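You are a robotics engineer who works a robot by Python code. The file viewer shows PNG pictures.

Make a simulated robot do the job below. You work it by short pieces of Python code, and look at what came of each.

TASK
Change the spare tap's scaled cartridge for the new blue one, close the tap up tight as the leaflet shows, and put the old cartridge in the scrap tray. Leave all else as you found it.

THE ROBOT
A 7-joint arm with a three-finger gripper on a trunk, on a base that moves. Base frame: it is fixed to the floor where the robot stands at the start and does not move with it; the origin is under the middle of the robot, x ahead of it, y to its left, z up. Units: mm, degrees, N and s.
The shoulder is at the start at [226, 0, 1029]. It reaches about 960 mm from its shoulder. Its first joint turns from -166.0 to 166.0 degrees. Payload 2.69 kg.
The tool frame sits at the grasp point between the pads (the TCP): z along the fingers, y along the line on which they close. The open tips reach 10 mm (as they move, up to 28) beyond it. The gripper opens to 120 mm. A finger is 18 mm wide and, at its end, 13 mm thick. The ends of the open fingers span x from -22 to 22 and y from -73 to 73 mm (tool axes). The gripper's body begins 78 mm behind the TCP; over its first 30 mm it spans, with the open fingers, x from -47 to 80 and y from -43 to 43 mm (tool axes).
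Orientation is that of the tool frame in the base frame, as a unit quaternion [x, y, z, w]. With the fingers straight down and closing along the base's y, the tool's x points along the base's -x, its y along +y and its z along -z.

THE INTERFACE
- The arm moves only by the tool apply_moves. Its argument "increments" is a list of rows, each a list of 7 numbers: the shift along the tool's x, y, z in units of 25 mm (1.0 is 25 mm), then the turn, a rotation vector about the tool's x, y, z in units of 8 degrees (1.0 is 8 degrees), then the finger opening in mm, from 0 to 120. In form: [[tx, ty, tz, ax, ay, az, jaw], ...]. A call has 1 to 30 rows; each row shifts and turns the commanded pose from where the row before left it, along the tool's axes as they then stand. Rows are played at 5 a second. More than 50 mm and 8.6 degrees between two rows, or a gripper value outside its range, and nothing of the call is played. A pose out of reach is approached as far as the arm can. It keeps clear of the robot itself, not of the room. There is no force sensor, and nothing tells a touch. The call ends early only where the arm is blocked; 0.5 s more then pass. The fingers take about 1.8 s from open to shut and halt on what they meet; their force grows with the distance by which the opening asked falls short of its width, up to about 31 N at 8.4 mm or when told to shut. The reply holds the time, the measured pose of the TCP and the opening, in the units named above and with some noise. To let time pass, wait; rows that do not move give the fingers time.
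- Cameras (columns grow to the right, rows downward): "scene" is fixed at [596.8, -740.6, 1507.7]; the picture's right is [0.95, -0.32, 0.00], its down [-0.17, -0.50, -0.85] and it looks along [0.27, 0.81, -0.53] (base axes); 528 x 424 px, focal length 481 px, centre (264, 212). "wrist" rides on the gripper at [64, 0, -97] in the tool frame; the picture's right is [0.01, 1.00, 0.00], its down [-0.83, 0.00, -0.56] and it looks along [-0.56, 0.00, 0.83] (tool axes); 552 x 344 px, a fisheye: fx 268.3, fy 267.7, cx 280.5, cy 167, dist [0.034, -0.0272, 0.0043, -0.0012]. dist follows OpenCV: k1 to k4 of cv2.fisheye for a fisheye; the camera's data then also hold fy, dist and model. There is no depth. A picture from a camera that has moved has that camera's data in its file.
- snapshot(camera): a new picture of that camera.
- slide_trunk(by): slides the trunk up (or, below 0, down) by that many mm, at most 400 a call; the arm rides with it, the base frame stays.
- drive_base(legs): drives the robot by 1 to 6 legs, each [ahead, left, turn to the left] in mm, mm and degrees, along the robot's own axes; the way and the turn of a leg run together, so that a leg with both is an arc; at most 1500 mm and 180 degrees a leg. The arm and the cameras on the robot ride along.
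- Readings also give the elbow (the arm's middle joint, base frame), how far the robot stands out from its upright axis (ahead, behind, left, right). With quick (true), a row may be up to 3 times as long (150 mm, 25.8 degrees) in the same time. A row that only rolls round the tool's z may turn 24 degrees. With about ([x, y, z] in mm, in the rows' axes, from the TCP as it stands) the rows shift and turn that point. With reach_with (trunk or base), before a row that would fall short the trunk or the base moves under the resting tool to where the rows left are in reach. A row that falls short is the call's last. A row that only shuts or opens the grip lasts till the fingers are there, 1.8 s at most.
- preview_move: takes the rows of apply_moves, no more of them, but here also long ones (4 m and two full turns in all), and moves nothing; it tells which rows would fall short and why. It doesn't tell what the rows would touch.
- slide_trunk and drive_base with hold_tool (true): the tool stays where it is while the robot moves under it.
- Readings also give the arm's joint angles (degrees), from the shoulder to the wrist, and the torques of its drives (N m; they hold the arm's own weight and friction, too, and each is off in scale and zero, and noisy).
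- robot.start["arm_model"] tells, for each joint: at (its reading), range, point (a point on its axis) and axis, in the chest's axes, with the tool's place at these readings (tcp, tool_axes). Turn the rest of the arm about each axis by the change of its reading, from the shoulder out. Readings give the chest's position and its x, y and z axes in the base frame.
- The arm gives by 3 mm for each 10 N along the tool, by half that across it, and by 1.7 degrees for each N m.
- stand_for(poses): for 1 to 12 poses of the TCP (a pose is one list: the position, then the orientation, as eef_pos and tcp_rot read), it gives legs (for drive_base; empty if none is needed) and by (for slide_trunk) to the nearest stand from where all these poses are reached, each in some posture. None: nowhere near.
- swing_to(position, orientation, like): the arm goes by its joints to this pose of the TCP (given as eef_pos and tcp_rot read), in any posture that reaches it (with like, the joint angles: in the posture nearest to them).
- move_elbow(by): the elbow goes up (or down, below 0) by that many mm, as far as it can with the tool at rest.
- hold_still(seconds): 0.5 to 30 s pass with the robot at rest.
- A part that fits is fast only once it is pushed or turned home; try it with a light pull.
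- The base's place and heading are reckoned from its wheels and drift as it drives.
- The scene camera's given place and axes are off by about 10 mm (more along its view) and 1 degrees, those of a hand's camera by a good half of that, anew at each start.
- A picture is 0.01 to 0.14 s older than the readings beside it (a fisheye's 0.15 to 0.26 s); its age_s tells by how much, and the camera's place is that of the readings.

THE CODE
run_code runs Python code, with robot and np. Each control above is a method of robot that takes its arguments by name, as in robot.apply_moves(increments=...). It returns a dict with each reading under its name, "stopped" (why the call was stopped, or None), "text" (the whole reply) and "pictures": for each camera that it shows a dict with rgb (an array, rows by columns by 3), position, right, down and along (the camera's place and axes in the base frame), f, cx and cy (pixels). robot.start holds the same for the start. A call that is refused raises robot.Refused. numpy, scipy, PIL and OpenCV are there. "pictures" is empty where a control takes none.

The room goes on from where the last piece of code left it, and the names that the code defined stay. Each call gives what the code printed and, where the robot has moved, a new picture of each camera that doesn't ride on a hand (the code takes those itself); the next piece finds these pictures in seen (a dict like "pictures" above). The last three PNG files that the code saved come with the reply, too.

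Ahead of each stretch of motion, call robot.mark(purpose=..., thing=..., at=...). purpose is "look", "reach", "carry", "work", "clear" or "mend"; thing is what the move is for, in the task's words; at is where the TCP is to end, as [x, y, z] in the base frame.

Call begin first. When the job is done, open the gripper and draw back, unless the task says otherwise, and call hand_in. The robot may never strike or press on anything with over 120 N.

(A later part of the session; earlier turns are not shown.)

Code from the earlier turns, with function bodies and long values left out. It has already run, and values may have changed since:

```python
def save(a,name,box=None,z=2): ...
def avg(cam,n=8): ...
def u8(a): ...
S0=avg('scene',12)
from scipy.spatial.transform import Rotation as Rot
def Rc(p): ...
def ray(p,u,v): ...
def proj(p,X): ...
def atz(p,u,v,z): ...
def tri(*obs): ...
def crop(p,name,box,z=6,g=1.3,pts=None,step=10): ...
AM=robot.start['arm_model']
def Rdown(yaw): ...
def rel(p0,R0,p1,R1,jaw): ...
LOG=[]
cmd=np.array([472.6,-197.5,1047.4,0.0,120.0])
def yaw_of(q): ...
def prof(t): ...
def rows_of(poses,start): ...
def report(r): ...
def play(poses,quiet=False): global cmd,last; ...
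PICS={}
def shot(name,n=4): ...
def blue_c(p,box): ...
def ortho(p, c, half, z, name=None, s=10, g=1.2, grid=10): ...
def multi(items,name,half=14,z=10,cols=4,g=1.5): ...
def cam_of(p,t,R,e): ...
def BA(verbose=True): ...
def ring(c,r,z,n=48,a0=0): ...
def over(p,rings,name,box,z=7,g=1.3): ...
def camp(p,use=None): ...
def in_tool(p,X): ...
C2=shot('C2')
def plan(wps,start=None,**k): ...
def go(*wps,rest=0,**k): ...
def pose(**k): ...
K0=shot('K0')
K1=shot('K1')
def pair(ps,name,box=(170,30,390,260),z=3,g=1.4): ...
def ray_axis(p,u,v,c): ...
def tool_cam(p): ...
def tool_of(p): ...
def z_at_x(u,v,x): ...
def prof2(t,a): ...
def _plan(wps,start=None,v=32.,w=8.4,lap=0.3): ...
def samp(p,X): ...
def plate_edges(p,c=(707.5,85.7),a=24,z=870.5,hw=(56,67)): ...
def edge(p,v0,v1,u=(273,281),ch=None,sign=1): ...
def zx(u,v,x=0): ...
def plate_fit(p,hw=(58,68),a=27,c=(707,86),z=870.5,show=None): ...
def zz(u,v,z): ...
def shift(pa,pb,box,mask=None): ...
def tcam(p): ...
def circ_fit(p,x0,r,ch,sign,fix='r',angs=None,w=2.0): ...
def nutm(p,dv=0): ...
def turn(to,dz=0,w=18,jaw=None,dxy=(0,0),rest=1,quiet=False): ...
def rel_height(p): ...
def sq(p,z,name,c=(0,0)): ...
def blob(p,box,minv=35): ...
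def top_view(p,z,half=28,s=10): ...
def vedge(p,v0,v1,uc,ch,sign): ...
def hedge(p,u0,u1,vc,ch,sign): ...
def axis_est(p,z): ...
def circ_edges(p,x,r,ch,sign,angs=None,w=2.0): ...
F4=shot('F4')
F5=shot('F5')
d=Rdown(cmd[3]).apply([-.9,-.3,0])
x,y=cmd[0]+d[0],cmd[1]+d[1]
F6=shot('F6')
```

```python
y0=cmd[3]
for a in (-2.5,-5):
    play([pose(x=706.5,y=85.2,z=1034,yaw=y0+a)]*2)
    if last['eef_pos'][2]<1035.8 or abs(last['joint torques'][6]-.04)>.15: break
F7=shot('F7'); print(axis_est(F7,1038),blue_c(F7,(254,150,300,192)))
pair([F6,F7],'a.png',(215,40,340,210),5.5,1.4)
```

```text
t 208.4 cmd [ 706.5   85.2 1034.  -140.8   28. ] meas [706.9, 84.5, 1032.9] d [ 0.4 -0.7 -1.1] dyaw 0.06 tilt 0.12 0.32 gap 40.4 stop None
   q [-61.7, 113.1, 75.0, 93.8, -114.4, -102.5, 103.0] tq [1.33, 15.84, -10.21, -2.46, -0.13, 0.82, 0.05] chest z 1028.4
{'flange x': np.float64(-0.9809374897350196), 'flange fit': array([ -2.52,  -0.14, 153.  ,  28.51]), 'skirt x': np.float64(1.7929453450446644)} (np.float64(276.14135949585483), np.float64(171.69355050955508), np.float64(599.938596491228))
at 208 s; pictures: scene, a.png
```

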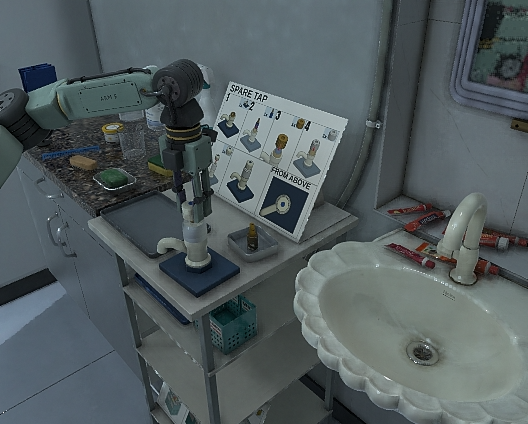

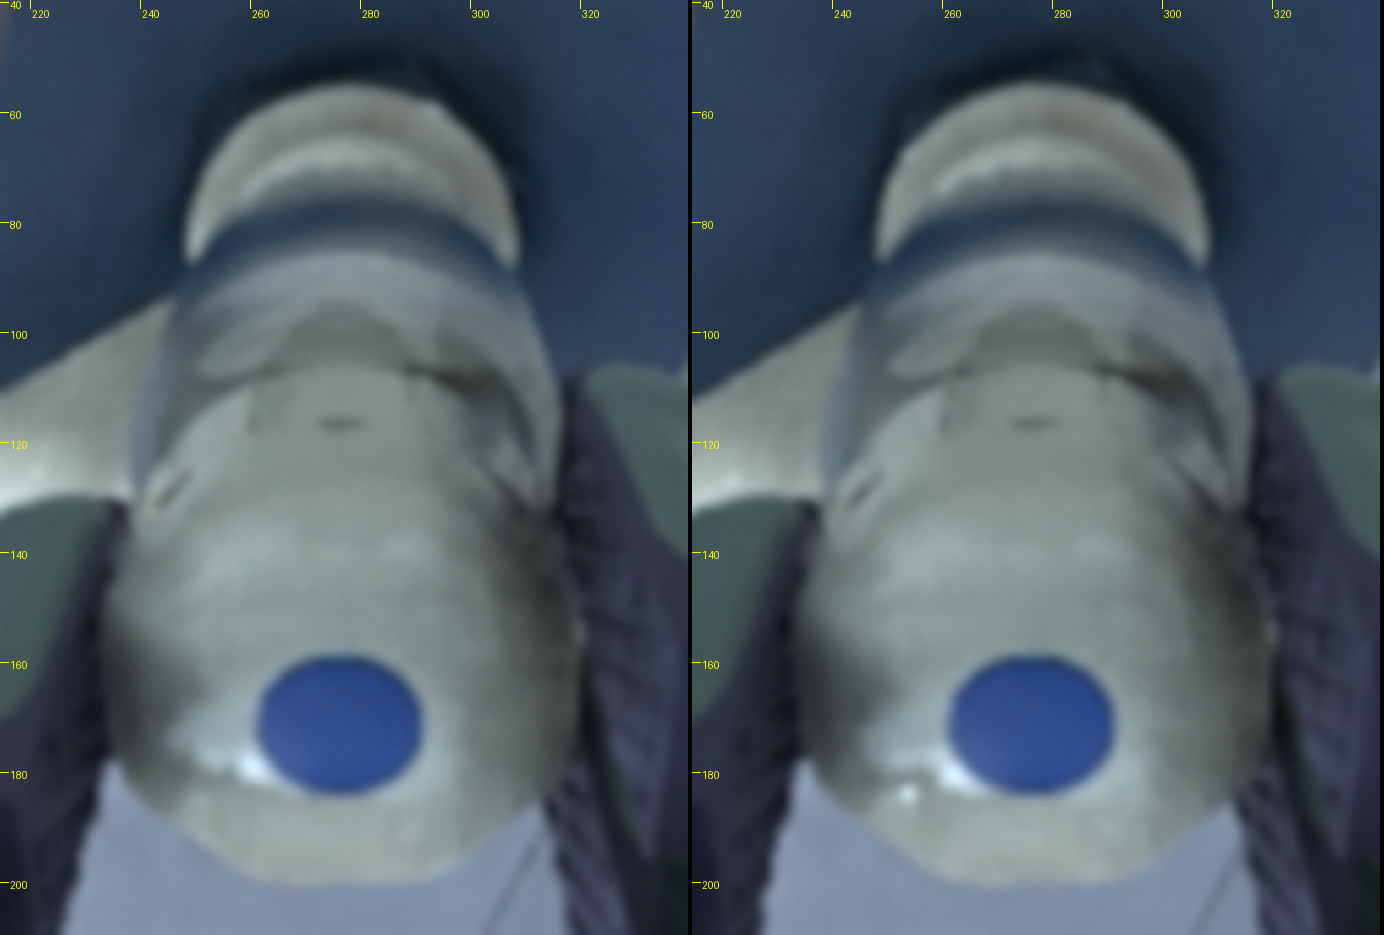

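```python
go((706.1,85.3,1020,None,None,3),rest=3)
F8=shot('F8'); print(axis_est(F8,1024.5),blue_c(F8,(254,150,300,192)))
pair([K0,F8],'a.png',(215,40,340,210),5.5,1.4)
S1=avg('scene',6); pair([S0,S1],'b.png',(160,190,230,275),9)
```

```text
t 210.5 cmd [ 706.1   85.3 1020.  -140.8   28. ] meas [704.9, 84.7, 1025.3] d [-1.2 -0.6  5.3] dyaw 0.06 tilt -0.46 0.41 gap 40.4 stop None
   q [-62.0, 112.1, 75.1, 95.1, -113.3, -101.6, 102.4] tq [2.07, 11.95, -5.3, 0.17, -1.09, 0.17, 0.0] chest z 1028.8
{'flange x': np.float64(-1.1166675748523716), 'flange fit': array([ -2.61,  -0.34, 139.5 ,  28.11]), 'skirt x': np.float64(2.433901963071669)} (np.float64(276.1966411176303), np.float64(171.67748299369433), np.float64(597.6462882096071))
at 211 s; pictures: scene, a.png, b.png
```

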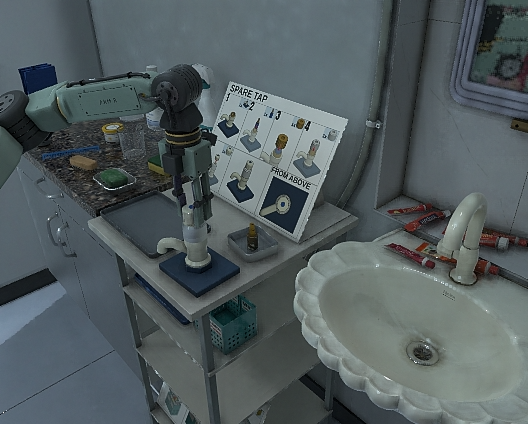

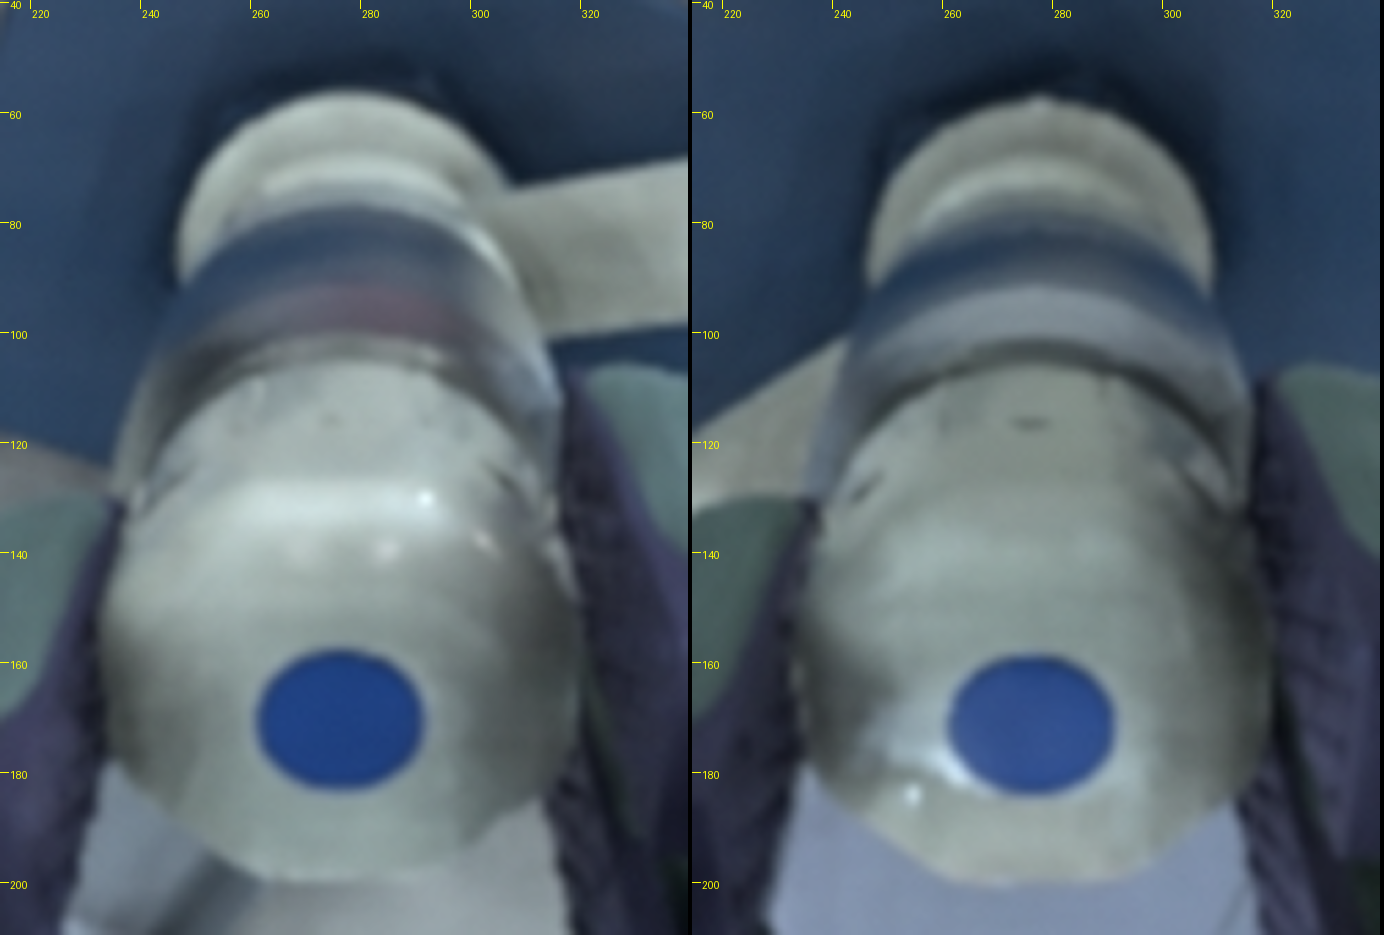

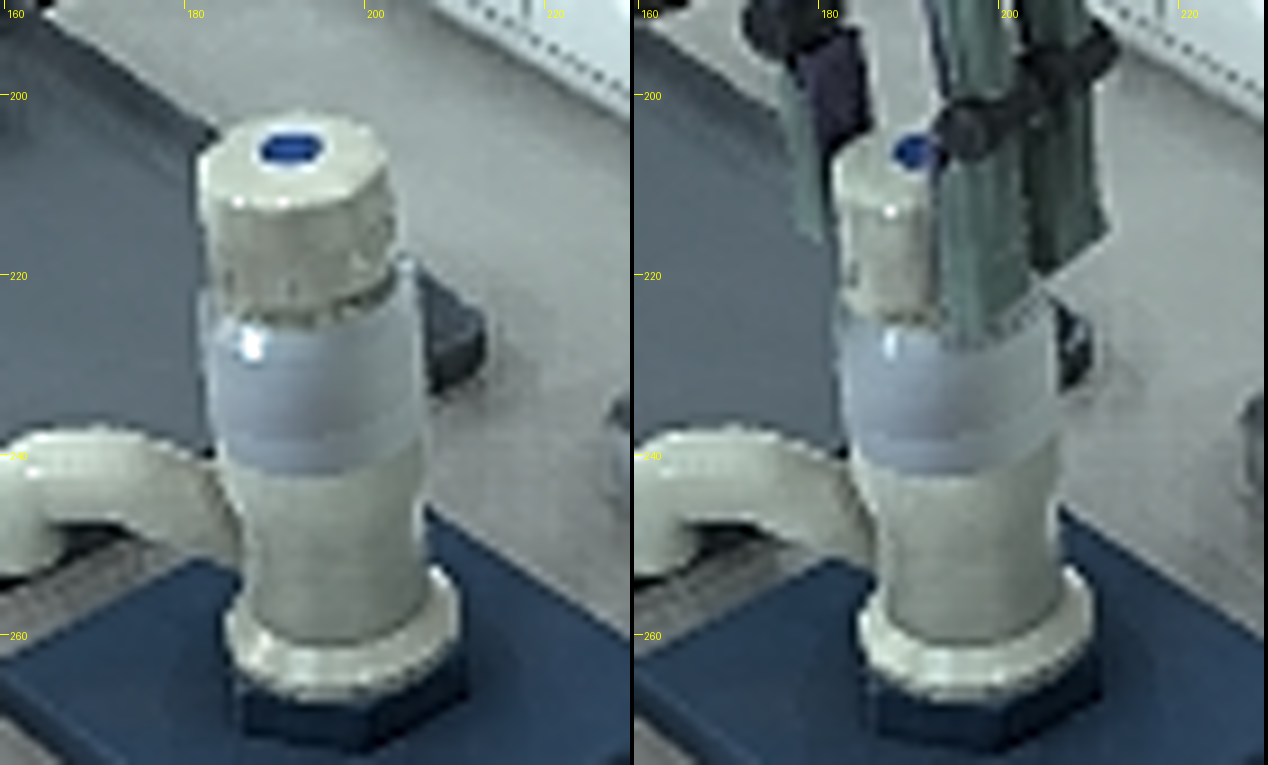

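```python
robot.mark(purpose="work",thing="press the knob home and try it with a light pull",at=[706,85.5,1025])
play([pose(y=85.7,z=z) for z in (1018,1016,1016,1016)])
F9=shot('F9')
play([pose(z=z) for z in (1020,1024,1027,1027.5,1027.5,1027.5)])
F10=shot('F10')
print([blue_c(p,(254,150,300,192)) for p in (F9,F10)], shift(F8,F9,(240,50,316,100)), shift(F8,F10,(240,50,316,100)))
pair([F8,F9,F10],'a.png',(230,40,330,140),4.8,1.4)
```

```text
t 211.4 cmd [ 706.1   85.7 1016.  -140.8   28. ] meas [704.9, 84.7, 1025.3] d [-1.2 -1.   9.3] dyaw 0.06 tilt -0.39 0.26 gap 40.4 stop None
   q [-61.9, 111.9, 75.2, 94.9, -113.3, -101.7, 102.5] tq [1.99, 10.07, -3.13, 0.16, -0.51, 0.59, 0.04] chest z 1029.2
t 212.7 cmd [ 706.1   85.7 1027.5 -140.8   28. ] meas [706.6, 85.2, 1026.6] d [ 0.5 -0.5 -0.9] dyaw -0.05 tilt 0.08 0.22 gap 40.4 stop None
   q [-61.8, 111.9, 74.8, 94.6, -113.5, -102.3, 102.6] tq [1.1, 16.23, -9.92, -2.88, -0.03, 0.16, 0.03] chest z 1029.0
[(np.float64(276.20734465183784), np.float64(171.66436021196884), np.float64(597.854260089686)), (np.float64(276.251623170852), np.float64(171.6430678985395), np.float64(599.1814345991561))] (np.float64(0.01), np.float64(-0.01), 0.999) (np.float64(0.24), np.float64(-0.69), 0.993)
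at 213 s; pictures: scene, a.png
```

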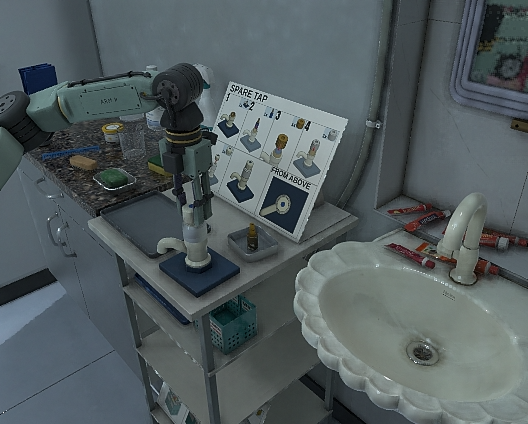

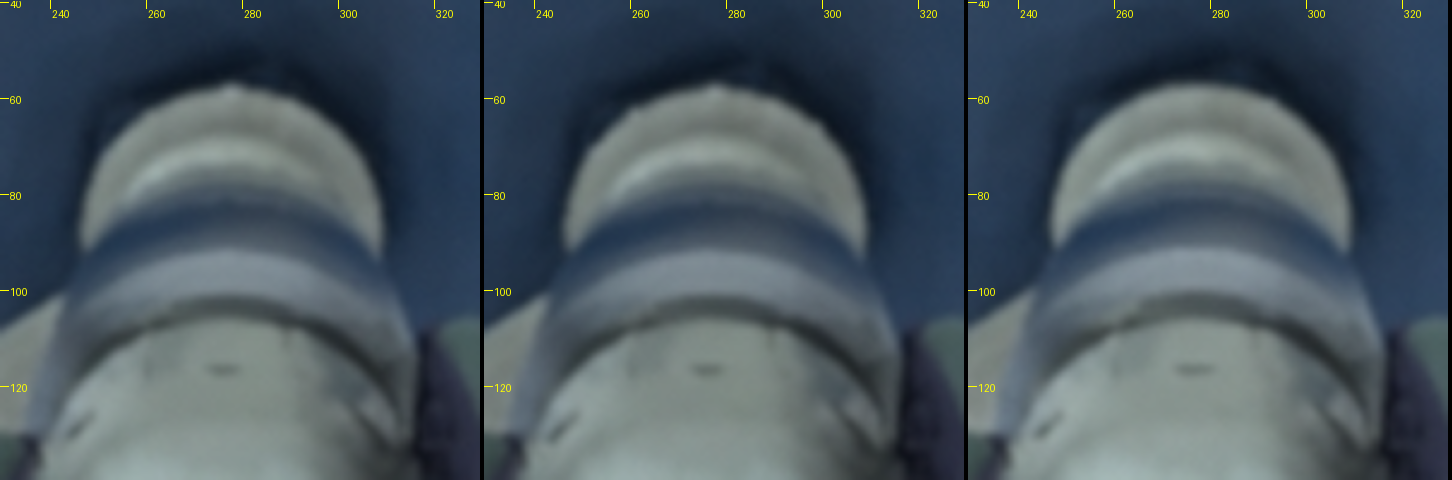

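```python
play([pose(z=z) for z in (1029,1030,1030,1030)])
F11=shot('F11')
print(blue_c(F11,(254,150,300,192)), shift(F8,F11,(240,50,316,100)))
pair([F8,F10,F11],'a.png',(230,40,330,140),4.8,1.4)
```

```text
t 213.6 cmd [ 706.1   85.7 1030.  -140.8   28. ] meas [707.0, 84.6, 1030.2] d [ 0.9 -1.1  0.2] dyaw -0.05 tilt 0.08 0.22 gap 40.4 stop None
   q [-62.0, 112.5, 75.2, 94.5, -114.0, -101.9, 102.8] tq [0.48, 15.96, -9.94, -2.9, 0.09, 0.1, 0.03] chest z 1030.0
(np.float64(276.2614420599633), np.float64(171.64387413555622), np.float64(598.7991452991453)) (np.float64(0.15), np.float64(-1.37), 0.989)
at 214 s; pictures: scene, a.png
```

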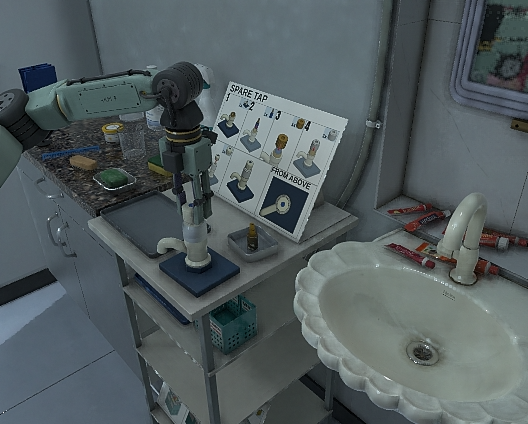

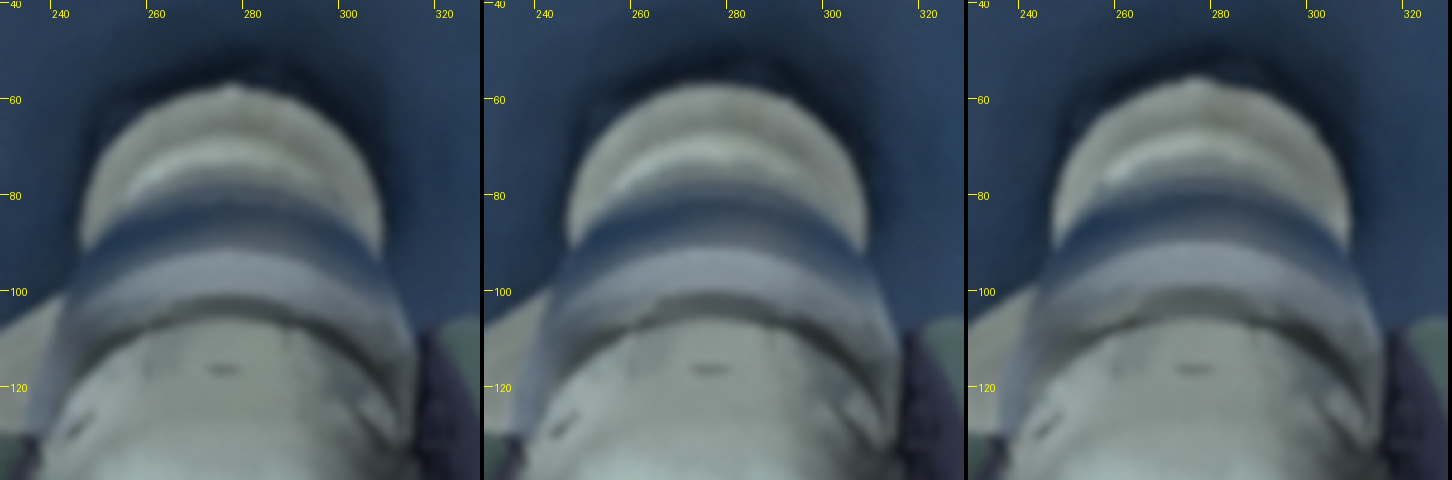

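```python
def colprof(p,u0,u1,v0,v1,ch):
    return p['rgb'][v0:v1,u0:u1].mean(1)@np.array(ch,float)
for nm,p in (('start',S0),('pressed',S1)):
    a=colprof(p,189,192,202,211,(-1,0,1)); a=np.clip(a-np.median(a),0,None); print(nm,'dot v',(a*np.arange(202,211)).sum()/a.sum(),a.round(0))
    print('  top edge',edge(p,199,208,u=(185,188),sign=1),'skirt',edge(p,238,246,u=(187,192),ch=(1,1,-1),sign=1),'knob bottom',edge(p,221,229,u=(186,191),ch=(-1,0,1),sign=1))
print(shift(S0,S1,(176,244,212,275)))
pair([S0,S1],'a.png',(178,198,206,232),22,1.3)
for n in ('C2','K0','F8','F9'):
    p=PICS[n]; print(n,'knob bottom',edge(p,103,109,sign=1),'shroud top',edge(p,97,103,sign=-1 if n[0]=='F' else 1),'flange',edge(p,52,62,sign=1),'dot',blue_c(p,(254,150,300,192))[1])
```

```text
start dot v 206.10126974295449 [ 0.  0.  0. 23. 37. 27.  2.  0.  0.]
  top edge 203.63064983250496 skirt 242.07324759045687 knob bottom 225.7115420893673
pressed dot v 206.3414956982131 [ 0.  0.  0. 17. 30. 27. 10.  0.  0.]
  top edge 204.52039602560407 skirt 242.07413110574714 knob bottom 226.08502869335078
(np.float64(-0.03), np.float64(-0.0), 0.991)
C2 knob bottom 106.08719034538842 shroud top 100.995779225072 flange 57.01646531201638 dot 171.45804869091367
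K0 knob bottom 105.43950859483184 shroud top 100.03097217549283 flange 56.510107386770365 dot 170.70264732427543
F8 knob bottom 106.03749843793169 shroud top 100.93922037594834 flange 57.585621507084625 dot 171.67748299369433
F9 knob bottom 106.13175003561992 shroud top 100.98353140768273 flange 57.60923912079847 dot 171.66436021196884
at 214 s; pictures: a.png
```

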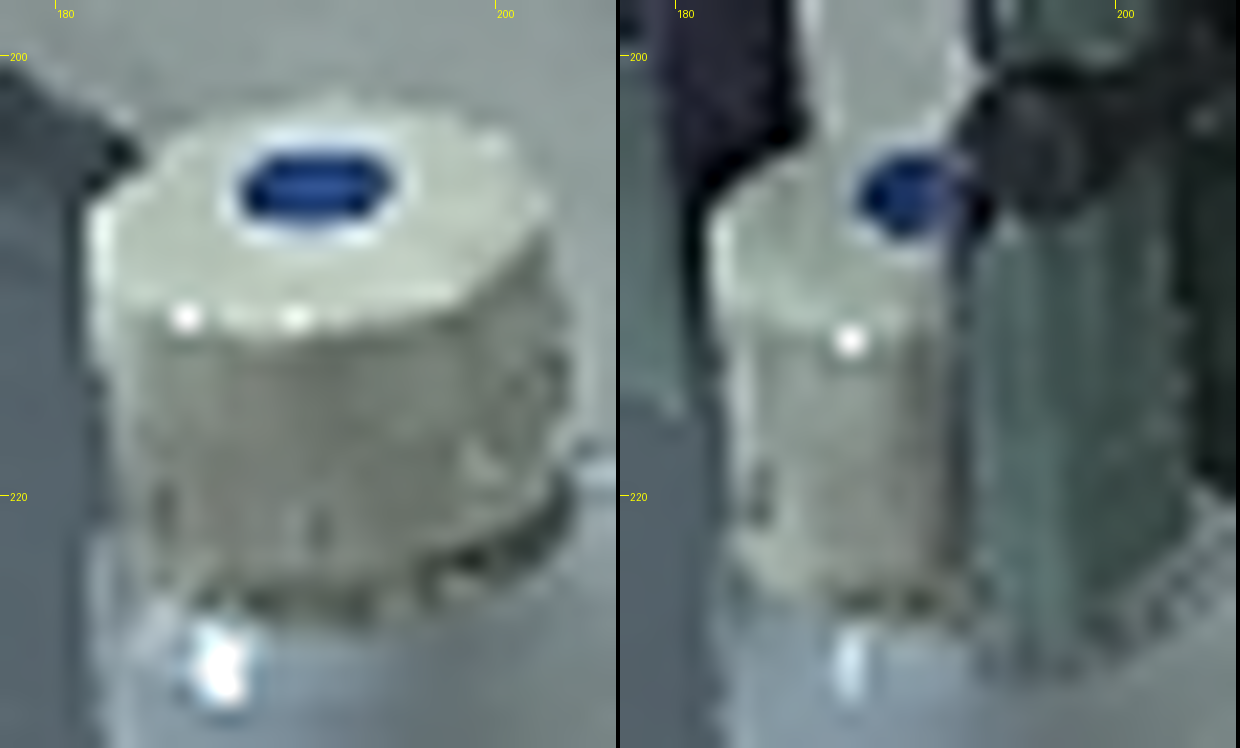

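```python
def fk(q):
    pts=np.array(AM['point'],float); ax=np.array(AM['axis'],float); tcp=np.array(AM['tcp'],float); dq=np.radians(np.array(q)-AM['at'])
    for i in range(7):
        R=Rot.from_rotvec(ax[i]/np.linalg.norm(ax[i])*dq[i]); o=pts[i].copy()
        pts[i+1:]=R.apply(pts[i+1:]-o)+o if i<6 else pts[i+1:]; 
        if i<6: ax[i+1:]=R.apply(ax[i+1:])
        tcp=R.apply(tcp-o)+o
    return tcp,np.array([np.cross(ax[i],(tcp-pts[i])/1000) for i in range(7)])
ref=np.array([.6,16.0,-9.85,-2.9,0.02,0.05,.04])
for c,r in LOG[-9:]:
    t,J=fk(r['joint angles']); F=np.linalg.lstsq(J,np.array(r['joint torques'])-ref,rcond=None)[0]
    print(c[2],r['eef_pos'][2],'force by the hand',F.round(1))
```

```text
1046.0 1044.3 force by the hand [0.5 0.  0. ]
1041.5 1040.2 force by the hand [-0.1  0.4 -0.5]
1032.0 1038.2 force by the hand [  1.2  -0.7 -13.1]
1034.0 1038.3 force by the hand [-1.6 -1.8 -9.2]
1034.0 1032.9 force by the hand [ 1.1 -1.8 -0.4]
1020.0 1025.3 force by the hand [ -2.5  -3.5 -13.9]
1016.0 1025.3 force by the hand [  0.6  -2.7 -20. ]
1027.5 1026.6 force by the hand [ 0.4 -0.8  0.2]
1030.0 1030.2 force by the hand [0.1 0.1 0.1]
at 214 s; pictures: none, as the robot has not moved
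```

```python
robot.mark(purpose="work",thing="press the knob home",at=[706,85.5,1025])
play([pose(z=z) for z in (1026,1021,1016,1012,1010,1010,1010)])
F12=shot('F12'); print(blue_c(F12,(254,150,300,192)),shift(F9,F12,(240,50,316,100)))
robot.mark(purpose="clear",thing="the tap",at=[640,60,1110])
play([pose(z=z) for z in (1015,1021,1024.5)]+[pose(z=1024.5,jaw=70)]*2)
F13=shot('F13')
go((None,None,1085,None,None,20),(625,55,1120,None,100,30,.5),rest=1)
SF=avg('scene',12); F14=shot('F14')
pair([S0,SF],'a.png',(150,190,245,300),7)
crop(SF,'b.png',(80,70,370,330),4,1.3,step=20)
pair([C2,F13],'c.png',(215,40,340,210),5.5,1.4)
for nm,p in (('start',S0),('end',SF)):
    print(nm,blue_c(p,(185,201,199,211)),edge(p,238,246,u=(187,192),ch=(1,1,-1),sign=1))
print(shift(S0,SF,(155,245,242,300)),shift(S0,SF,(200,90,340,200)))
```

```text
t 215.1 cmd [ 706.1   85.7 1010.  -140.8   28. ] meas [705.9, 85.3, 1022.9] d [-0.2 -0.4 12.9] dyaw 0.06 tilt -0.76 0.27 gap 39.9 stop None
   q [-62.2, 111.5, 75.3, 95.6, -112.7, -101.2, 102.2] tq [1.14, 8.15, -0.39, 1.54, -0.8, -0.23, 0.02] chest z 1029.8
(np.float64(276.64851046698874), np.float64(176.4887412775094), np.float64(626.218487394958)) (np.float64(-0.22), np.float64(2.09), 0.992)
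t 216.6 cmd [ 706.1   85.7 1024.5 -140.8   70. ] meas [707.1, 84.4, 1024.8] d [ 1.  -1.3  0.3] dyaw 0.06 tilt -0.11 0.04 gap 70.0 stop None
   q [-62.1, 112.4, 75.5, 94.9, -114.0, -101.4, 102.6] tq [0.35, 15.44, -9.74, -2.76, 0.03, 0.11, 0.04] chest z 1029.0
t 218.6 cmd [ 625.    55.  1120.  -140.8  100. ] meas [624.7, 54.0, 1119.8] d [-0.3 -1.  -0.2] dyaw 0.06 tilt 0.18 0.18 gap 99.8 stop None
   q [-68.1, 119.8, 62.3, 99.6, -126.0, -108.5, 95.7] tq [-0.11, 12.45, -8.74, -4.3, -0.05, -0.02, 0.02] chest z 1029.0
start (np.float64(191.82225294327213), np.float64(205.98534107739772), np.float64(18.28392080252167)) 242.07324759045687
end (np.float64(191.7757509815031), np.float64(206.05002030696102), np.float64(18.006410256410266)) 242.04891245114771
(np.float64(-0.03), np.float64(0.03), 0.988) (np.float64(0.0), np.float64(0.0), 0.997)
at 219 s; pictures: scene, a.png, b.png, c.png
```

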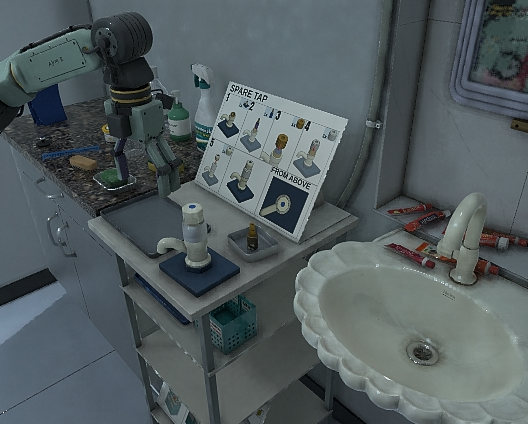

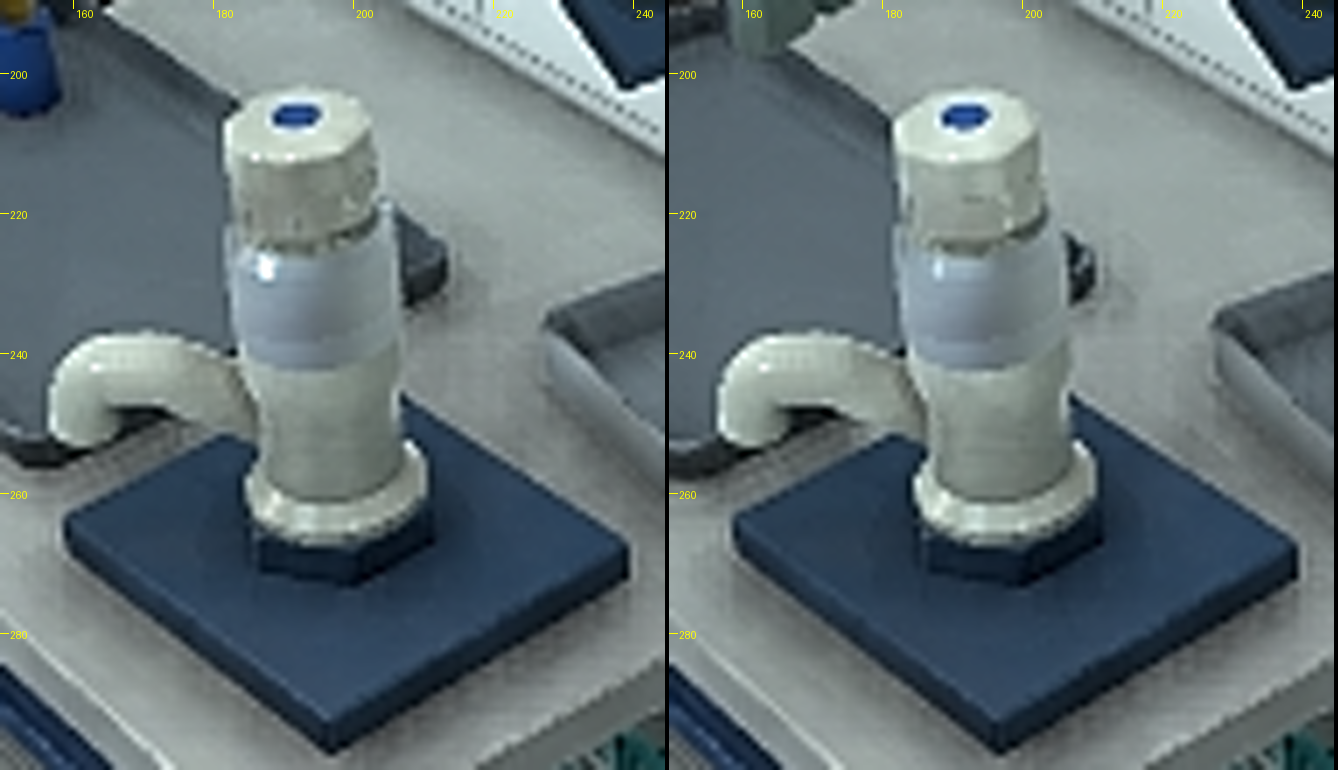

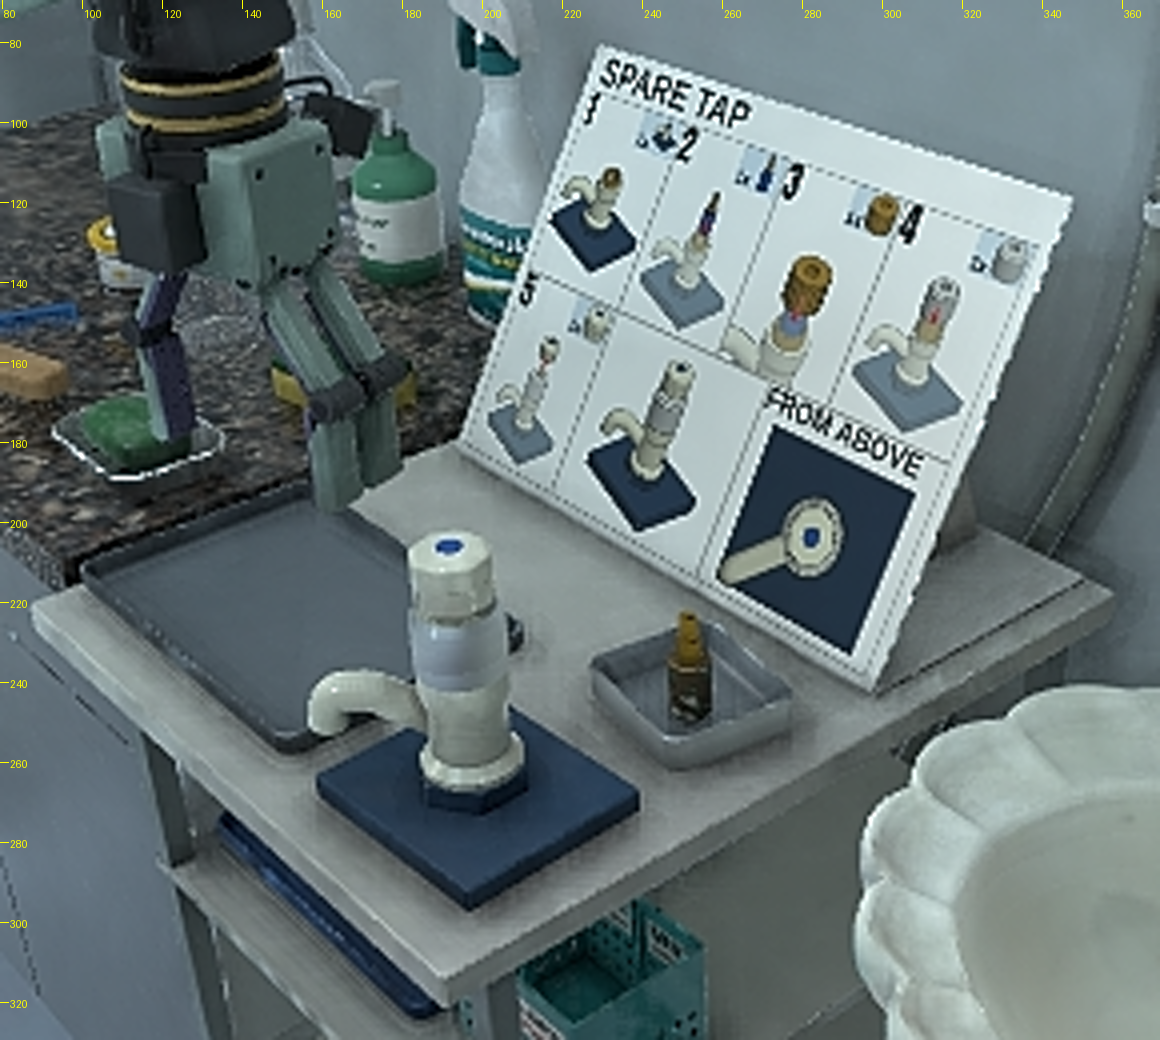

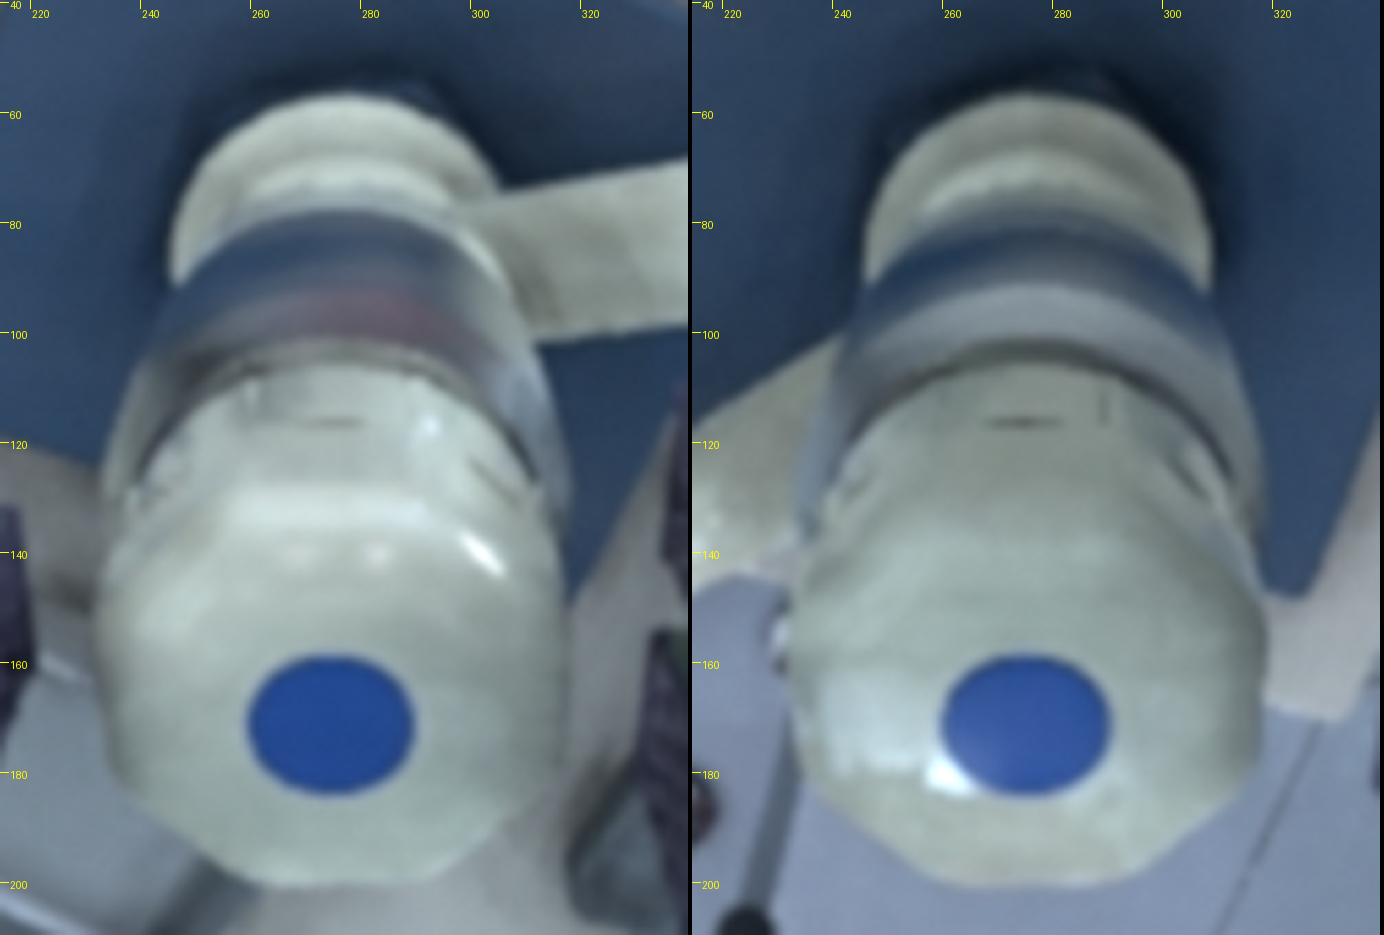

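Request:
hand_in()

```text
Handed in.
```

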